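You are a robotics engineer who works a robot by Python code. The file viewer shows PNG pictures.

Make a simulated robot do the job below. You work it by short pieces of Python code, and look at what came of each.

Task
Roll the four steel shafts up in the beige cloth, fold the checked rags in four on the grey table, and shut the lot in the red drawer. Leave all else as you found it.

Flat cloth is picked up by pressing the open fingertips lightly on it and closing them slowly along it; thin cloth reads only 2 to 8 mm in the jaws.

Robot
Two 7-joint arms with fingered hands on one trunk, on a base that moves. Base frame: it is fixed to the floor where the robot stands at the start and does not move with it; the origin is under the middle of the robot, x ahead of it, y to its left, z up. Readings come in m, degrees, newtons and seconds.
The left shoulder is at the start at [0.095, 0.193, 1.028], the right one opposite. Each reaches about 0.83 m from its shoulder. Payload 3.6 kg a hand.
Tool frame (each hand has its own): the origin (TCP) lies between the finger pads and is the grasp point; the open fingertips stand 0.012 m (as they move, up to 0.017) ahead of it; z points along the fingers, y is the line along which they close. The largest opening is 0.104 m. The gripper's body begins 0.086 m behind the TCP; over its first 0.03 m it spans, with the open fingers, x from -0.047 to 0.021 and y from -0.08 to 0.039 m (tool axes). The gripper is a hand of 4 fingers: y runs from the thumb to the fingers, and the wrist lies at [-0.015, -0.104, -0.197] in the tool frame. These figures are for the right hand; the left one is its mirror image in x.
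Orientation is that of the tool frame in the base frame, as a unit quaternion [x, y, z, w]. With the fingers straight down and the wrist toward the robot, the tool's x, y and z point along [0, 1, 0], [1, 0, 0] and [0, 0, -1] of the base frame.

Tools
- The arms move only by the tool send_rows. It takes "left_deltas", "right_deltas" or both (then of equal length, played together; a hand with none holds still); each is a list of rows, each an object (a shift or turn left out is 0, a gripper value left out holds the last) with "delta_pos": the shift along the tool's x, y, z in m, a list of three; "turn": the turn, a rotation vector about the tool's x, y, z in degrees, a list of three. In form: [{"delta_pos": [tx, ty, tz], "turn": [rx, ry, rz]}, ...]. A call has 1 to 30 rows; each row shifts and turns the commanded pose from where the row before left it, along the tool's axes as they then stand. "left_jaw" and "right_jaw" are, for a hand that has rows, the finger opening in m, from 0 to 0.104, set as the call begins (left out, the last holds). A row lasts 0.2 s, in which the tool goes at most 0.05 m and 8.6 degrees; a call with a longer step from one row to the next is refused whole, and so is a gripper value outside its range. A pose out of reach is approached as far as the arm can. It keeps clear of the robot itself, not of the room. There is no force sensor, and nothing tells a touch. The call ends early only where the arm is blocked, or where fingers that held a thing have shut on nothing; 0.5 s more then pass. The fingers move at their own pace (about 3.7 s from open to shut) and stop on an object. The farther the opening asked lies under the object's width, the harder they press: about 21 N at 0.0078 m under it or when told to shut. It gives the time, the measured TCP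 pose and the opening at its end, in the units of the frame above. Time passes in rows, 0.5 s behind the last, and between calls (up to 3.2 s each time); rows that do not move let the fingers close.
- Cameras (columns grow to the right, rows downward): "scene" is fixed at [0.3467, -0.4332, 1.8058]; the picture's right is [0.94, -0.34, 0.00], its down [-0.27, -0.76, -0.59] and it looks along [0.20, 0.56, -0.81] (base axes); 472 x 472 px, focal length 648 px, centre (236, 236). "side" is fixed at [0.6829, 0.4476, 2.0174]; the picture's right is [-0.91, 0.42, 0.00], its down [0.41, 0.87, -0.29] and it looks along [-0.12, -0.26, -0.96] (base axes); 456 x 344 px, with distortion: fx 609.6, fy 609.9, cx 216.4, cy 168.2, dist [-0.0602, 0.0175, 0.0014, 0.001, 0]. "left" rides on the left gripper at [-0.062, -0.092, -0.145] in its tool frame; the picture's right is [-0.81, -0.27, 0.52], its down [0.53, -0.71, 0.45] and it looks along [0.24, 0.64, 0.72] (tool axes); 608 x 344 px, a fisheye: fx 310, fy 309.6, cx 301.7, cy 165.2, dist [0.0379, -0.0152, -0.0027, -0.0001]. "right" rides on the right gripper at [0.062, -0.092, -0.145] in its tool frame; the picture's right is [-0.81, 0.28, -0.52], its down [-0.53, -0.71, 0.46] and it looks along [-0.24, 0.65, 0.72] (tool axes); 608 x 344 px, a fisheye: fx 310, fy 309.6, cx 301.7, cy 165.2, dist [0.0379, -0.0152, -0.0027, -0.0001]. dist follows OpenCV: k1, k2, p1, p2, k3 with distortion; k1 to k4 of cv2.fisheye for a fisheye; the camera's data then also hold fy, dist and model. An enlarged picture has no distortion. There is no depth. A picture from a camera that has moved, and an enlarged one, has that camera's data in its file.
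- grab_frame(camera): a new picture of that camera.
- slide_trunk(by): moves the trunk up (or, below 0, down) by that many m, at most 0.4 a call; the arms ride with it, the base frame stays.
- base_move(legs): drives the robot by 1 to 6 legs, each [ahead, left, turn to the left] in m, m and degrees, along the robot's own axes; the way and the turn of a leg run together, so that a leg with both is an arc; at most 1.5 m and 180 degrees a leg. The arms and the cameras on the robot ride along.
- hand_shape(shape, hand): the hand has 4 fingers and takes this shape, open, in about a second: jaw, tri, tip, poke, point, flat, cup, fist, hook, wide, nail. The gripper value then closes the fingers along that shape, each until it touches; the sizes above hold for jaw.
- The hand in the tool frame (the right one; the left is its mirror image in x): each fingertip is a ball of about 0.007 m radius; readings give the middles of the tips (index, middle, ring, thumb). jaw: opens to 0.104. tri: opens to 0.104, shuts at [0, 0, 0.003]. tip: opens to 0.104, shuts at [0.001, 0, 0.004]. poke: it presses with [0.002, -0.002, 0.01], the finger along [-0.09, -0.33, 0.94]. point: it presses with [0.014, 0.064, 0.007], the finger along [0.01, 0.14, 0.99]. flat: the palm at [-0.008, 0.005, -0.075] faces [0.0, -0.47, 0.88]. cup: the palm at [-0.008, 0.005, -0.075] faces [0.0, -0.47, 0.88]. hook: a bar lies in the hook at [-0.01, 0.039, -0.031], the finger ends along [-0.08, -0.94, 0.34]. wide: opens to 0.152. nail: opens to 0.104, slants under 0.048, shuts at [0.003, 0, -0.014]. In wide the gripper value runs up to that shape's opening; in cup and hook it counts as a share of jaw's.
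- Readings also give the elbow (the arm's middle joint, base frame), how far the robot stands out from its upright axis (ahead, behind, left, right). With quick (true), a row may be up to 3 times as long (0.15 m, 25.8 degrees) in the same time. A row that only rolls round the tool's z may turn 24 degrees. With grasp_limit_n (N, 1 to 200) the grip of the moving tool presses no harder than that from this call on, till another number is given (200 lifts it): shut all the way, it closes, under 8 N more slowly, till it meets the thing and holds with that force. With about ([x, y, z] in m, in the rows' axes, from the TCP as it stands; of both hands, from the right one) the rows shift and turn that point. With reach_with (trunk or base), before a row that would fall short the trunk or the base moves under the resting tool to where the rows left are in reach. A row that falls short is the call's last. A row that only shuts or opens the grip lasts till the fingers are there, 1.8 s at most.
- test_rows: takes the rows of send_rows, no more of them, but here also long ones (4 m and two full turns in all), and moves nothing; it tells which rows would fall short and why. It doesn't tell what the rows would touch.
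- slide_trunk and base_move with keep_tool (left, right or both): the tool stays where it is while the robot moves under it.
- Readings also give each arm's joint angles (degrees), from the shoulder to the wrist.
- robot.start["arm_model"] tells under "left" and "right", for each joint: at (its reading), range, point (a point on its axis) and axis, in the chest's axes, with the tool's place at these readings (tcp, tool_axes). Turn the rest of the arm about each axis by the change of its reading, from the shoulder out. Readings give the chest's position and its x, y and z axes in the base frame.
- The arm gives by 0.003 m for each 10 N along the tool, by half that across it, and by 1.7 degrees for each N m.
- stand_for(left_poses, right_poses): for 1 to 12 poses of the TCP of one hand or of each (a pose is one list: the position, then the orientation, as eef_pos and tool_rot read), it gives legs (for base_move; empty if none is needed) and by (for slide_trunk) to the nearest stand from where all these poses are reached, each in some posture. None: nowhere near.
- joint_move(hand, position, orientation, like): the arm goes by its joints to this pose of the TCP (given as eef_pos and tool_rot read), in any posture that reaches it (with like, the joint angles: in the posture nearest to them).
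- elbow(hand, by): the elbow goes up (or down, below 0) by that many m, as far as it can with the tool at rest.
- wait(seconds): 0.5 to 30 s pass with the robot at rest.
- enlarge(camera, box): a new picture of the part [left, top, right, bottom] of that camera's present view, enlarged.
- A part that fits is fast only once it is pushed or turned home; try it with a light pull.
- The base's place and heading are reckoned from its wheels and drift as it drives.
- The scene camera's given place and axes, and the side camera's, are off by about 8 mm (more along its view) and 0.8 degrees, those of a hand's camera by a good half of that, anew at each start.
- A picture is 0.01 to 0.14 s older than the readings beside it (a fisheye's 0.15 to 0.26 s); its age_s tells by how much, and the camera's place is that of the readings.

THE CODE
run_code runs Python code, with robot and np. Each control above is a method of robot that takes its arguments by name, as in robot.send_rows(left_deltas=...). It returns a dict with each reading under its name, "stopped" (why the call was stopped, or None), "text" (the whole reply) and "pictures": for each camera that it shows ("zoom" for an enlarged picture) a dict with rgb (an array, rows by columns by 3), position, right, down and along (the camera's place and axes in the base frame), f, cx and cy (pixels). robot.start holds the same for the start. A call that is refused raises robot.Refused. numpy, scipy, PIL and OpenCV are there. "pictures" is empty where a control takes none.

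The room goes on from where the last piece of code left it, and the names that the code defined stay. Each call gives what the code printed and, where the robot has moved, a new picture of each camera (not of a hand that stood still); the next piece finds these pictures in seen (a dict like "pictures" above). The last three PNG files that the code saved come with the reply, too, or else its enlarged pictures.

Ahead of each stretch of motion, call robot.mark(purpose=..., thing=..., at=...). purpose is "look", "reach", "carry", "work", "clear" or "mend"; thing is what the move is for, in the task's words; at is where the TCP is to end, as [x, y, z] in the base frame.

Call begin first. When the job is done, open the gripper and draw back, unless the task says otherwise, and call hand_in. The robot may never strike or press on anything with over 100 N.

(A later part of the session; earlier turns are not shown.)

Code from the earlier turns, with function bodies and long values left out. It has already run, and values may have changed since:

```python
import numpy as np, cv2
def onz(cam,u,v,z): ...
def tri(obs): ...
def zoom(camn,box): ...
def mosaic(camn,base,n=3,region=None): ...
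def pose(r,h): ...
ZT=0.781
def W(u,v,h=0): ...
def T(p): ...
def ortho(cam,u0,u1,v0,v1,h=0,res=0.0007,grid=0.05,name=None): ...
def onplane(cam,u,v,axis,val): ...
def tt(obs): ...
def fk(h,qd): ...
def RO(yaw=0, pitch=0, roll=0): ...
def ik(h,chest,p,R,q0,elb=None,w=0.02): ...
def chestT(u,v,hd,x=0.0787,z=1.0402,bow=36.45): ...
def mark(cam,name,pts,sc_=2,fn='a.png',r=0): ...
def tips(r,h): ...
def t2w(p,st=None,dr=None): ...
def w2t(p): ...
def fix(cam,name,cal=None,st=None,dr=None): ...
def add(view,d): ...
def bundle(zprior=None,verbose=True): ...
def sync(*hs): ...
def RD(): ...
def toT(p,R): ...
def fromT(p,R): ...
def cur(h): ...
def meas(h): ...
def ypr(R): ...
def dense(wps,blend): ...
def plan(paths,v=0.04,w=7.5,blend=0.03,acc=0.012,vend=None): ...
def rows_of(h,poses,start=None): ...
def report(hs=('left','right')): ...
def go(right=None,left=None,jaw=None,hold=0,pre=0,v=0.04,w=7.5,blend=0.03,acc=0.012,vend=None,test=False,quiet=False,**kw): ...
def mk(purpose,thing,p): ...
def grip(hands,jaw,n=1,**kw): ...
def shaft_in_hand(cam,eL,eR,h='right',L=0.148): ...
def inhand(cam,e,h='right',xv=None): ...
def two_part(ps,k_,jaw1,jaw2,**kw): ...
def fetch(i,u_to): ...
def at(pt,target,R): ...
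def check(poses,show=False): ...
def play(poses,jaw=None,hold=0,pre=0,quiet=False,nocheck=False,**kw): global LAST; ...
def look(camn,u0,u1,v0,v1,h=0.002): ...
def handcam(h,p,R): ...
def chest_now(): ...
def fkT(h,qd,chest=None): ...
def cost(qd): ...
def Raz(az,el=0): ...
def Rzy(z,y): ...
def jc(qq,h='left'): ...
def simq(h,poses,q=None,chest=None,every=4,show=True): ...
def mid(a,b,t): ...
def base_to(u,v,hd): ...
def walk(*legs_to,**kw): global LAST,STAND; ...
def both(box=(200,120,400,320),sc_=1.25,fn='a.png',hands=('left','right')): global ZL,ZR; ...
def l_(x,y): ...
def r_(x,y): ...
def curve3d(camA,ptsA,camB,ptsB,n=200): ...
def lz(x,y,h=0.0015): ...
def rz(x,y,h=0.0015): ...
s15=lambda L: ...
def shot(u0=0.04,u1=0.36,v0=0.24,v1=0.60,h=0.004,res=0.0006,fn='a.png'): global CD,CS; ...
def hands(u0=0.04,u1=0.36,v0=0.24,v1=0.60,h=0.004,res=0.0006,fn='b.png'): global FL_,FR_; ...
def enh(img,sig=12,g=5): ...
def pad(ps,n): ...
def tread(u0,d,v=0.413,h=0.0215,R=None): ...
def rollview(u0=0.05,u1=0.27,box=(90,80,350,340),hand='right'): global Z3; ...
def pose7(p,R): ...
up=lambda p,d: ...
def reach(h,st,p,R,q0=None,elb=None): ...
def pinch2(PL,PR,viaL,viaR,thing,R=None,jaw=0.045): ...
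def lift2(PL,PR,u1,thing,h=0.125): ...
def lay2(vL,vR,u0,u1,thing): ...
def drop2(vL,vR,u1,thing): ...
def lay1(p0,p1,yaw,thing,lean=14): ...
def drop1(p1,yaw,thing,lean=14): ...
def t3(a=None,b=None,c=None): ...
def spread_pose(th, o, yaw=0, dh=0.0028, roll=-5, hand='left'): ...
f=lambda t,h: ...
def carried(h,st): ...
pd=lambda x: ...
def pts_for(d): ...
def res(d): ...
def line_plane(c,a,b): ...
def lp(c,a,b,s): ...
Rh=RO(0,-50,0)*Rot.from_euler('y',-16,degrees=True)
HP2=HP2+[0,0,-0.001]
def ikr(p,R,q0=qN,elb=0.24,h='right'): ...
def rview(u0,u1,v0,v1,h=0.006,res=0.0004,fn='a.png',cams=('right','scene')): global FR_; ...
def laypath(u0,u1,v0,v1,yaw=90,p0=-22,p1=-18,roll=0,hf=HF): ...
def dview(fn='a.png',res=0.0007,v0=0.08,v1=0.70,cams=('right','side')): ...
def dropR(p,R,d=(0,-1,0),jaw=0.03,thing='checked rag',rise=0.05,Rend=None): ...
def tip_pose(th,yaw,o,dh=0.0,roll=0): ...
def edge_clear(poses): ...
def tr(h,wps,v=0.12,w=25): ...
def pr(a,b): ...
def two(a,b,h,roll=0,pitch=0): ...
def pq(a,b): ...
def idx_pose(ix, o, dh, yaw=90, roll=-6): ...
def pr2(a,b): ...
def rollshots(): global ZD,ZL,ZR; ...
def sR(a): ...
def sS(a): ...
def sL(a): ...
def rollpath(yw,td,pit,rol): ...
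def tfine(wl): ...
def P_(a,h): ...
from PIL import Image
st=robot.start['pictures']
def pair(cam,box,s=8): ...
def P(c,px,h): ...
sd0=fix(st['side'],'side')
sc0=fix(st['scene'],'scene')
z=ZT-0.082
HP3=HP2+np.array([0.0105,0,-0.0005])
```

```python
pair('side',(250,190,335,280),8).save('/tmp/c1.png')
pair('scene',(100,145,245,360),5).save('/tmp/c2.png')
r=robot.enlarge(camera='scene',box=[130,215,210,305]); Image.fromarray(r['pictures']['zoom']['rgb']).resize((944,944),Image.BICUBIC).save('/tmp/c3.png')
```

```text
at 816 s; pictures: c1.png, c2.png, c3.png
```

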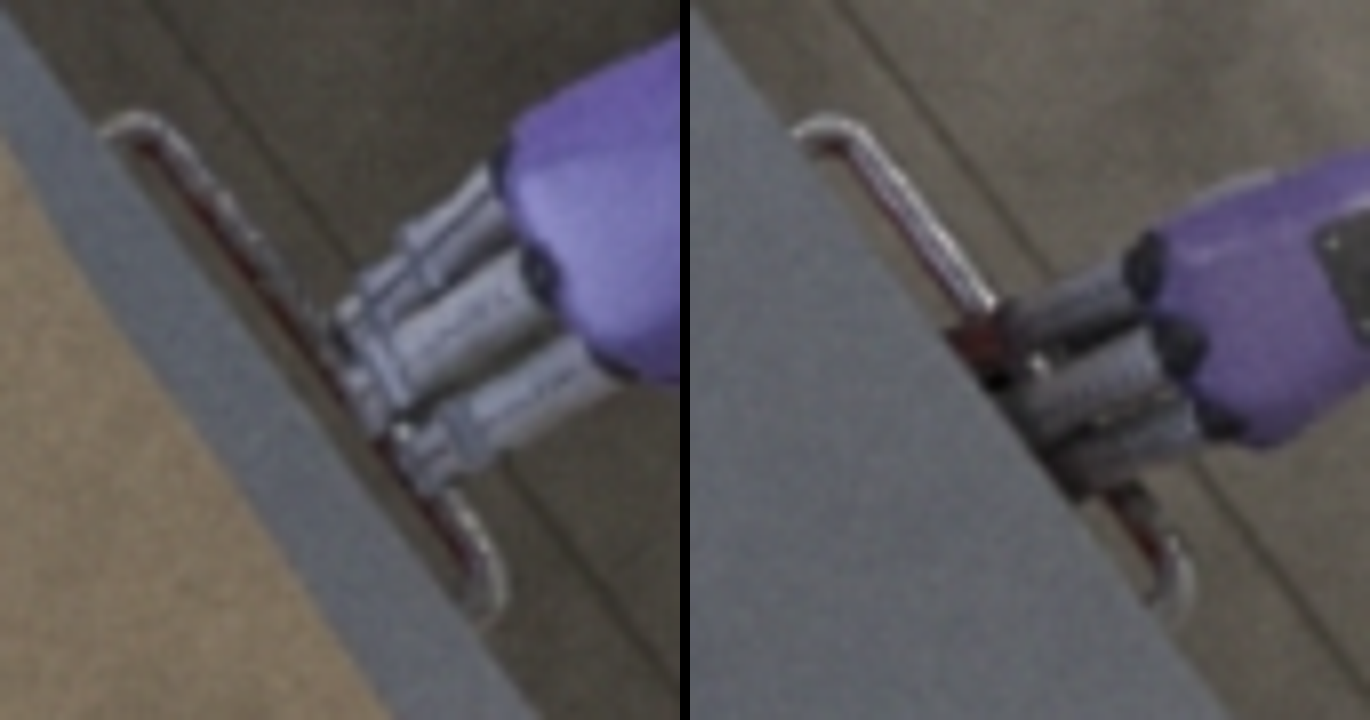

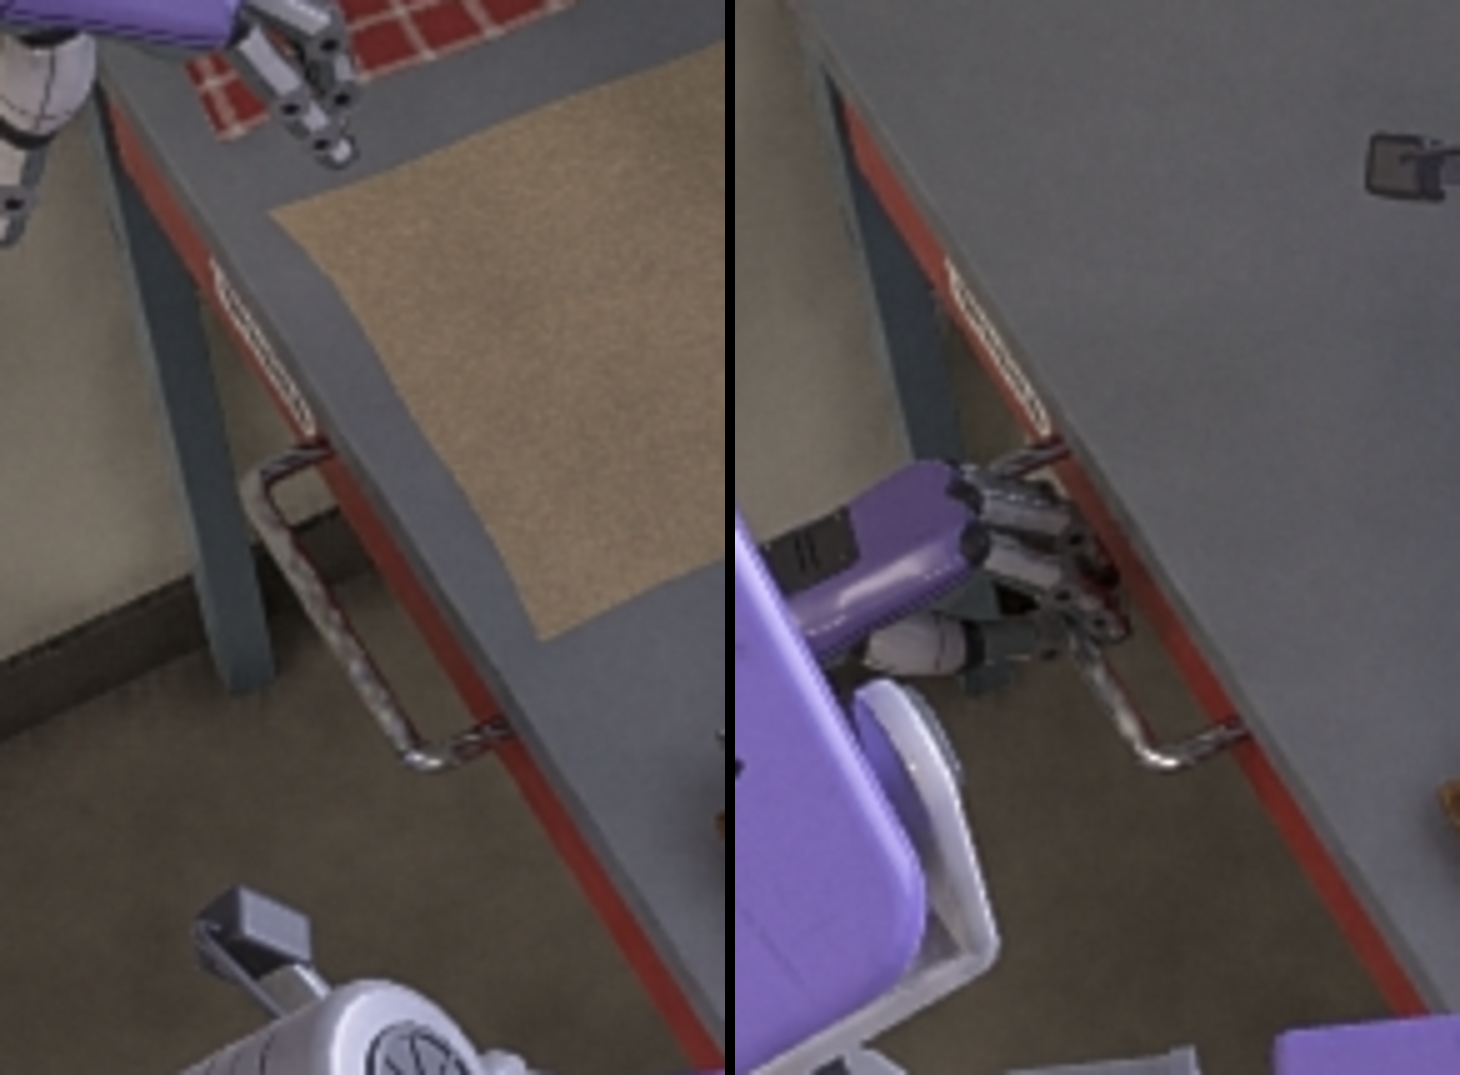

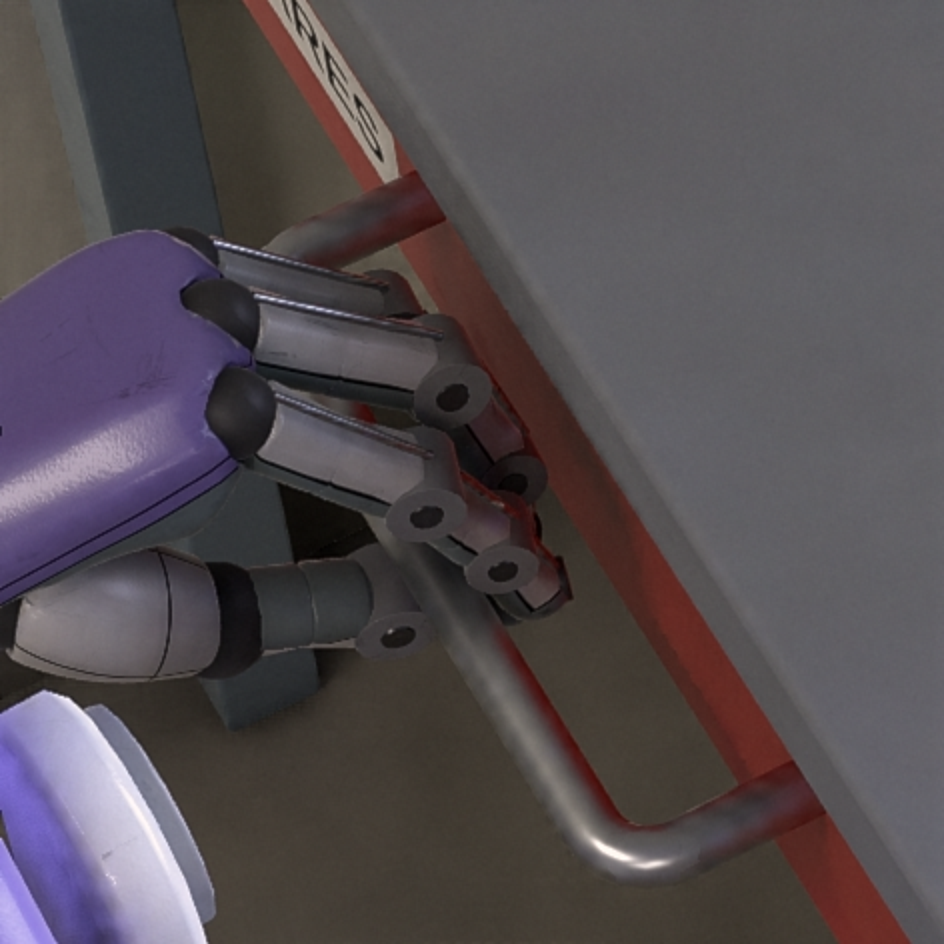

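```python
bk=Rh.apply([0,0,-1])
P1=HP3+bk*0.04
PE=np.array([-0.15,0.405,-0.01])
print(tr('left',[(P1,Rh),(PE,Rh)]))
mk('clear','red drawer',PE)
r=grip(['left'],0.032,n=5,grasp_limit_n=200)
op=float(r['left_opening'])
if op>0.024:
    ps=plan({'left':[(P1,Rh),(PE,Rh)]},0.022,7.5,0.02,0.006,0.006)['left']
    k=next(i for i,(p,_) in enumerate(ps) if np.linalg.norm(p-HP3)>0.045)
    print(len(ps),k)
    play({'left':ps[:k+1]})
    play({'left':ps[k+1:]},jaw=0.104,hold=3)
else:
    print('fingers not open yet',op)
```

```text
every row is in reach
t 817.7 rows 5
 left at [-0.0216  0.3843 -0.0846] ypr [  0.6 -50.4 -16.1] off [-2.7  0.7 -3.7] open 0.0312 elbow [-0.45  0.27 -0.02] q [61, 20, -38, 80, 119, -47, -80]
    tips [[-0.0057, 0.0226, 0.0042], [0.0093, 0.0226, 0.0043], [0.0274, 0.0226, 0.0004], [-0.0006, -0.0242, 0.0033]] tip h [-0.0687 -0.0715 -0.0723 -0.1052]
11 4
t 819.1 rows 5
 left at [-0.0712  0.3965 -0.046 ] ypr [ -0.1 -50.1 -15.7] off [ 0.1 -0.4 -0.3] open 0.0317 elbow [-0.5   0.28  0.  ] q [60, 29, -36, 90, 121, -48, -74]
    tips [[-0.0057, 0.0226, 0.0042], [0.0101, 0.0242, 0.0038], [0.0274, 0.0226, 0.0004], [-0.0006, -0.0242, 0.0033]] tip h [-0.0303 -0.0315 -0.0337 -0.0665]
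t 821.0 rows 9
 left at [-0.1494  0.4043 -0.0109] ypr [ -0.2 -50.1 -15.7] off [ 0.6 -0.7 -0.9] open 0.0975 elbow [-0.56  0.28  0.02] q [54, 41, -28, 99, 128, -51, -72]
    tips [[-0.0059, 0.0561, 0.0047], [0.0112, 0.0599, 0.0038], [0.0284, 0.059, 0.0001], [0.0005, -0.06, 0.0007]] tip h [ 0.0303  0.0308  0.0294 -0.0575]
at 821 s; pictures: scene, left, side
```

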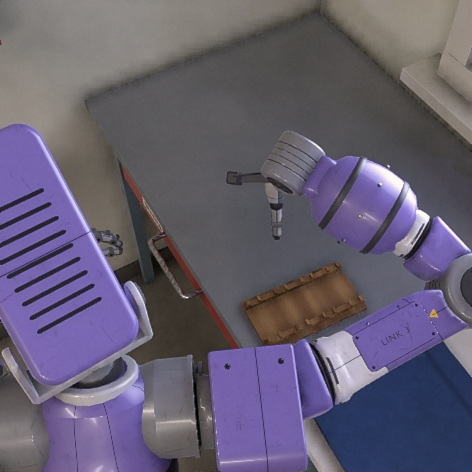

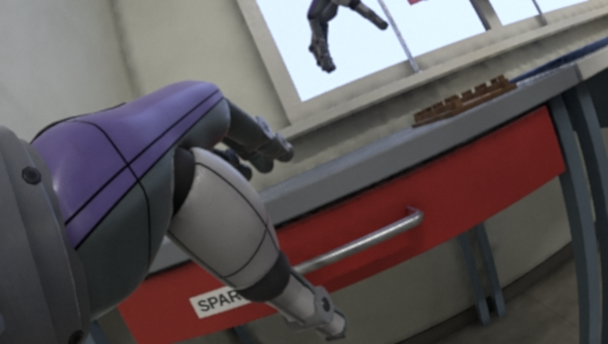

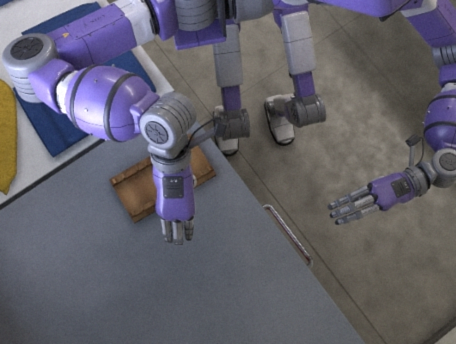

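```python
pair('side',(0,0,456,344),2).save('/tmp/c1.png')
pair('scene',(0,0,472,472),2).save('/tmp/c2.png')
pair('scene',(100,145,245,360),5).save('/tmp/c3.png')
report()
```

```text
left at [-0.1494  0.4043 -0.0109] ypr [ -0.2 -50.1 -15.7] off [ 0.6 -0.7 -0.9] open 0.0975 elbow [-0.56  0.28  0.02] q [54, 41, -28, 99, 128, -51, -72]
    tips [[-0.0059, 0.0561, 0.0047], [0.0112, 0.0599, 0.0038], [0.0284, 0.059, 0.0001], [0.0005, -0.06, 0.0007]] tip h [ 0.0303  0.0308  0.0294 -0.0575]
 right at [0.1399 0.2501 0.1588] ypr [55.1  5.1  0. ] off [-0.1  0.1 -1.2] open 0.0983 elbow [ 0.23 -0.09  0.28] q [141, 75, -81, 128, 79, -91, 62]
    tips [[0.0055, 0.0556, 0.0038], [-0.0111, 0.0596, 0.0039], [-0.029, 0.0591, 0.001], [0.0001, -0.0586, 0.0011]] tip h [0.1501 0.1497 0.1526 0.1629]
at 821 s; pictures: c1.png, c2.png, c3.png
```

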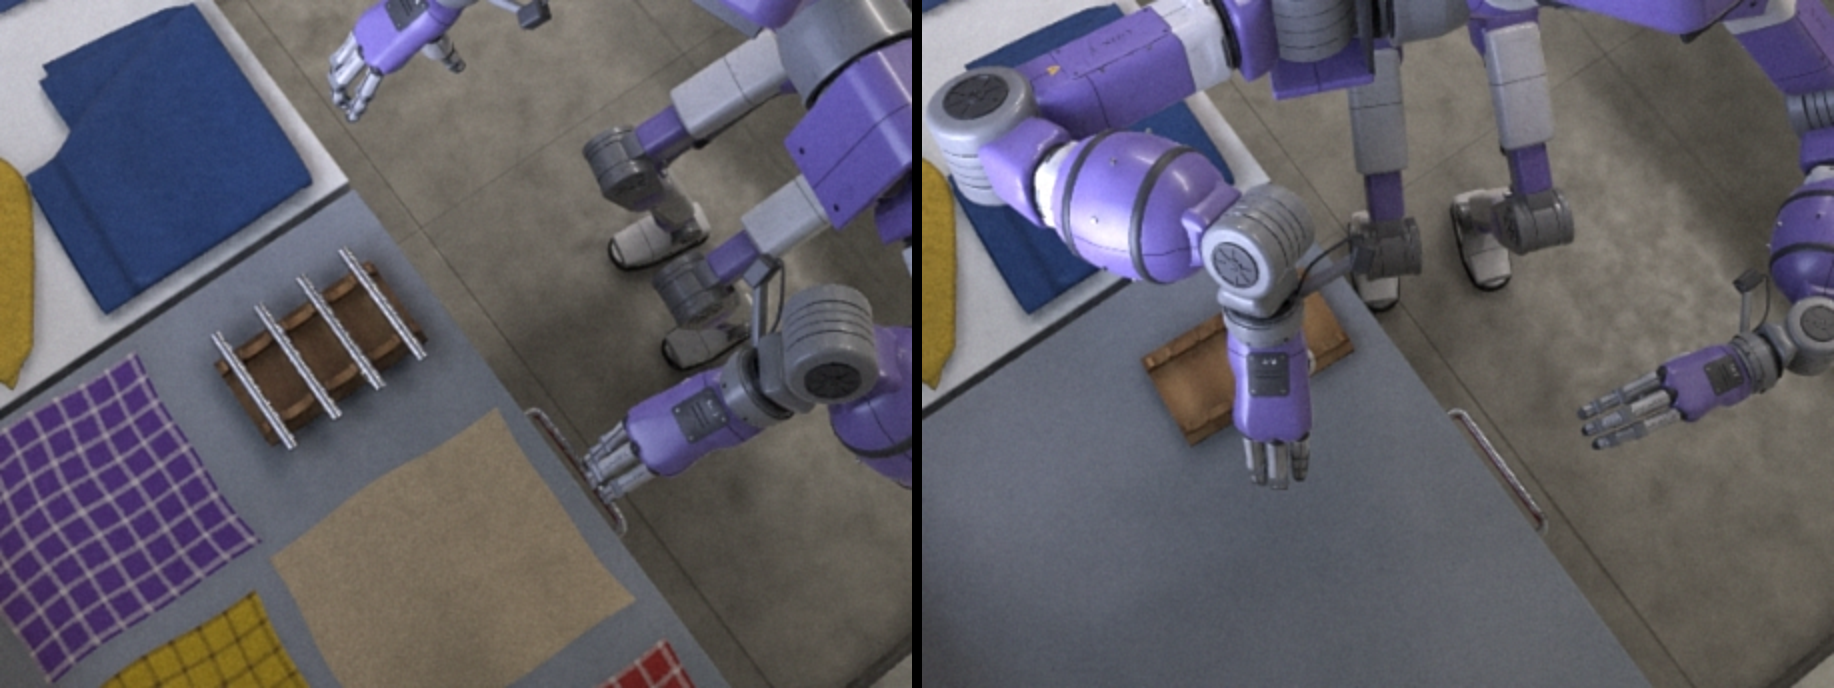

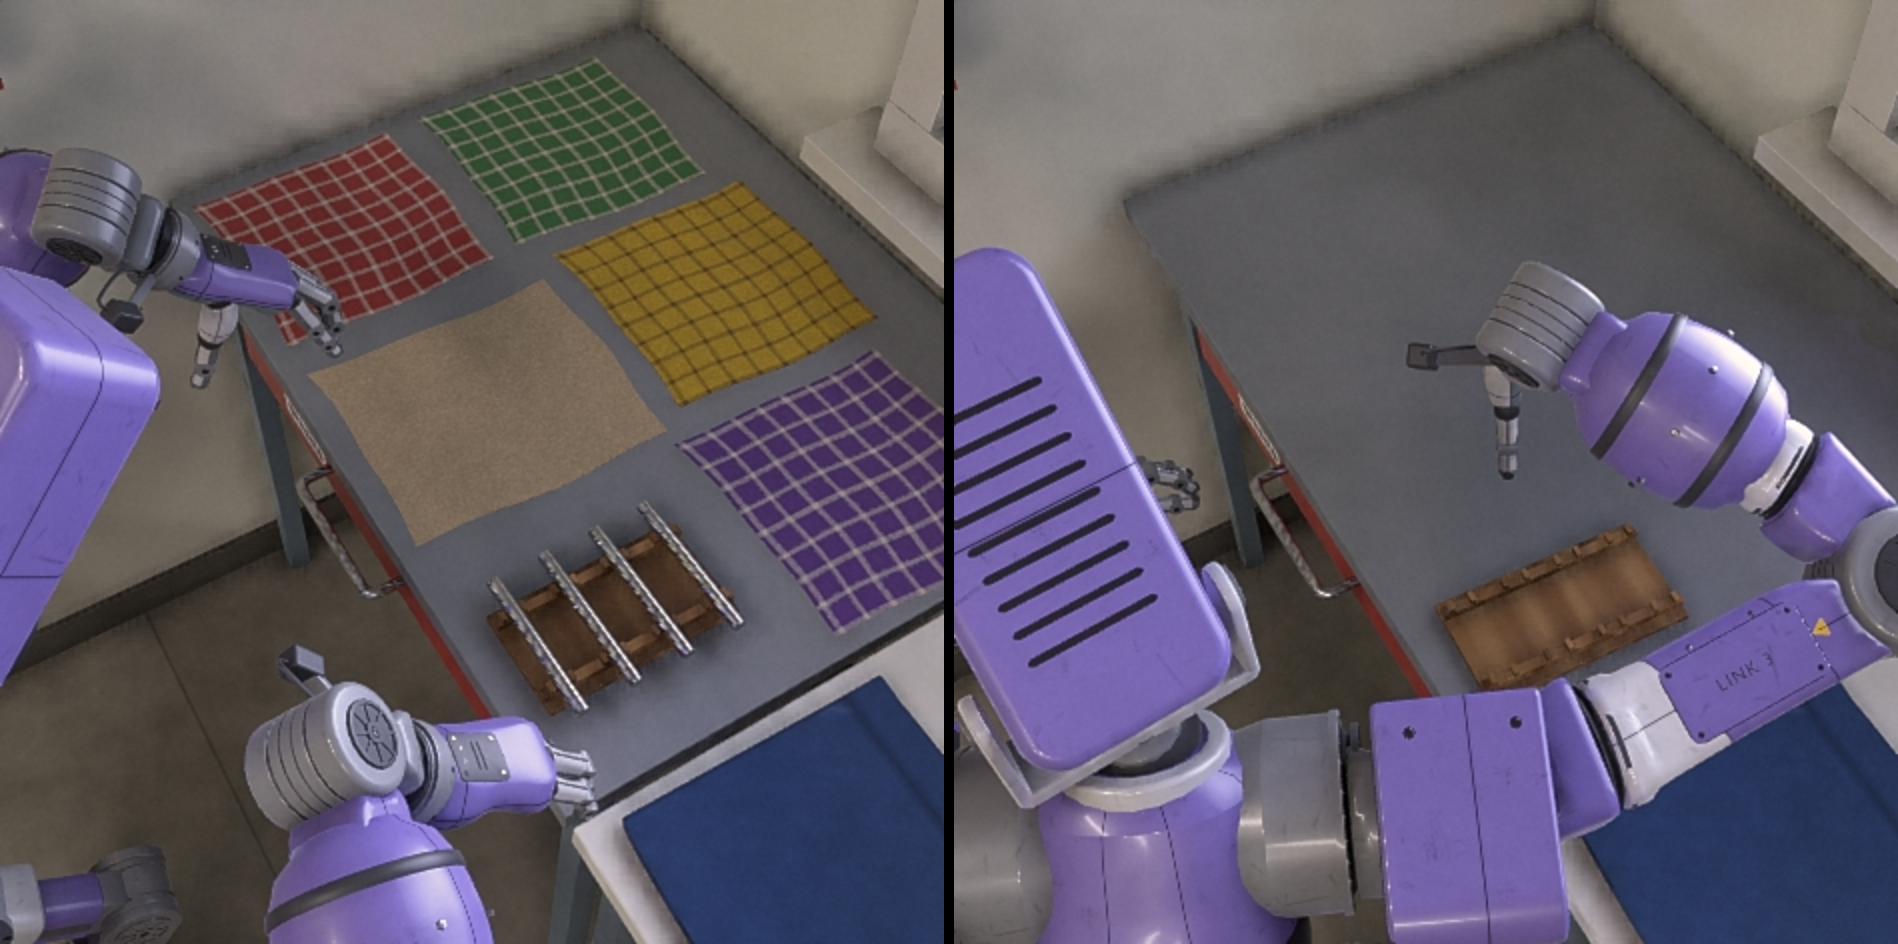

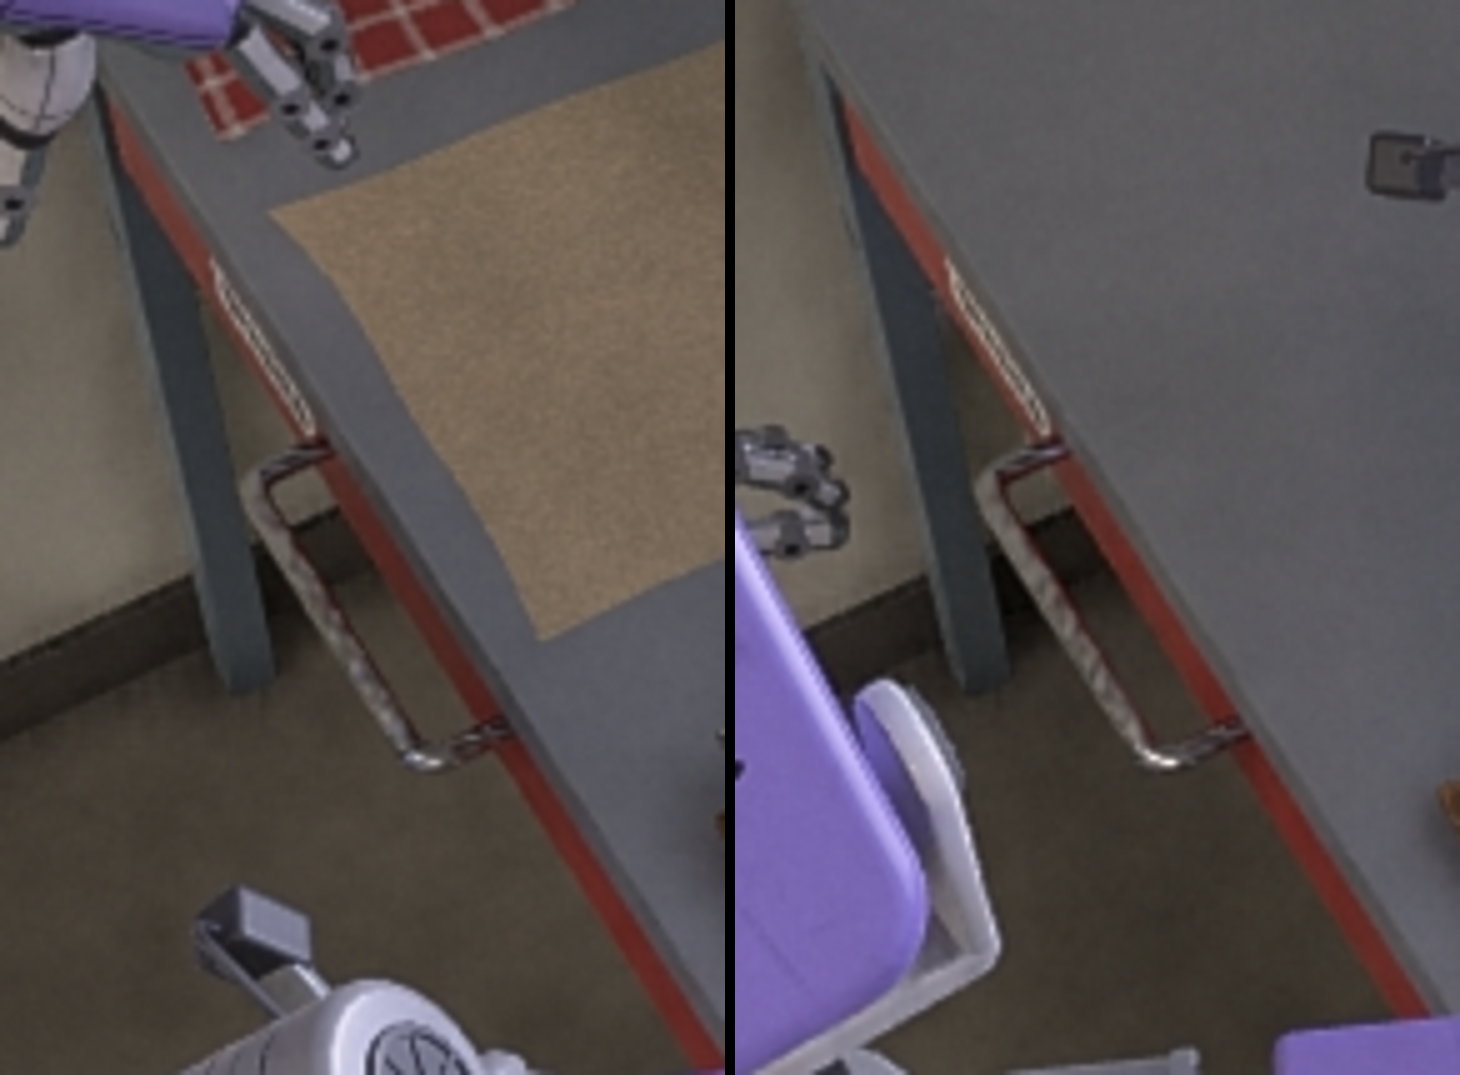

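Request:
hand_in()

```text
Handed in.
```

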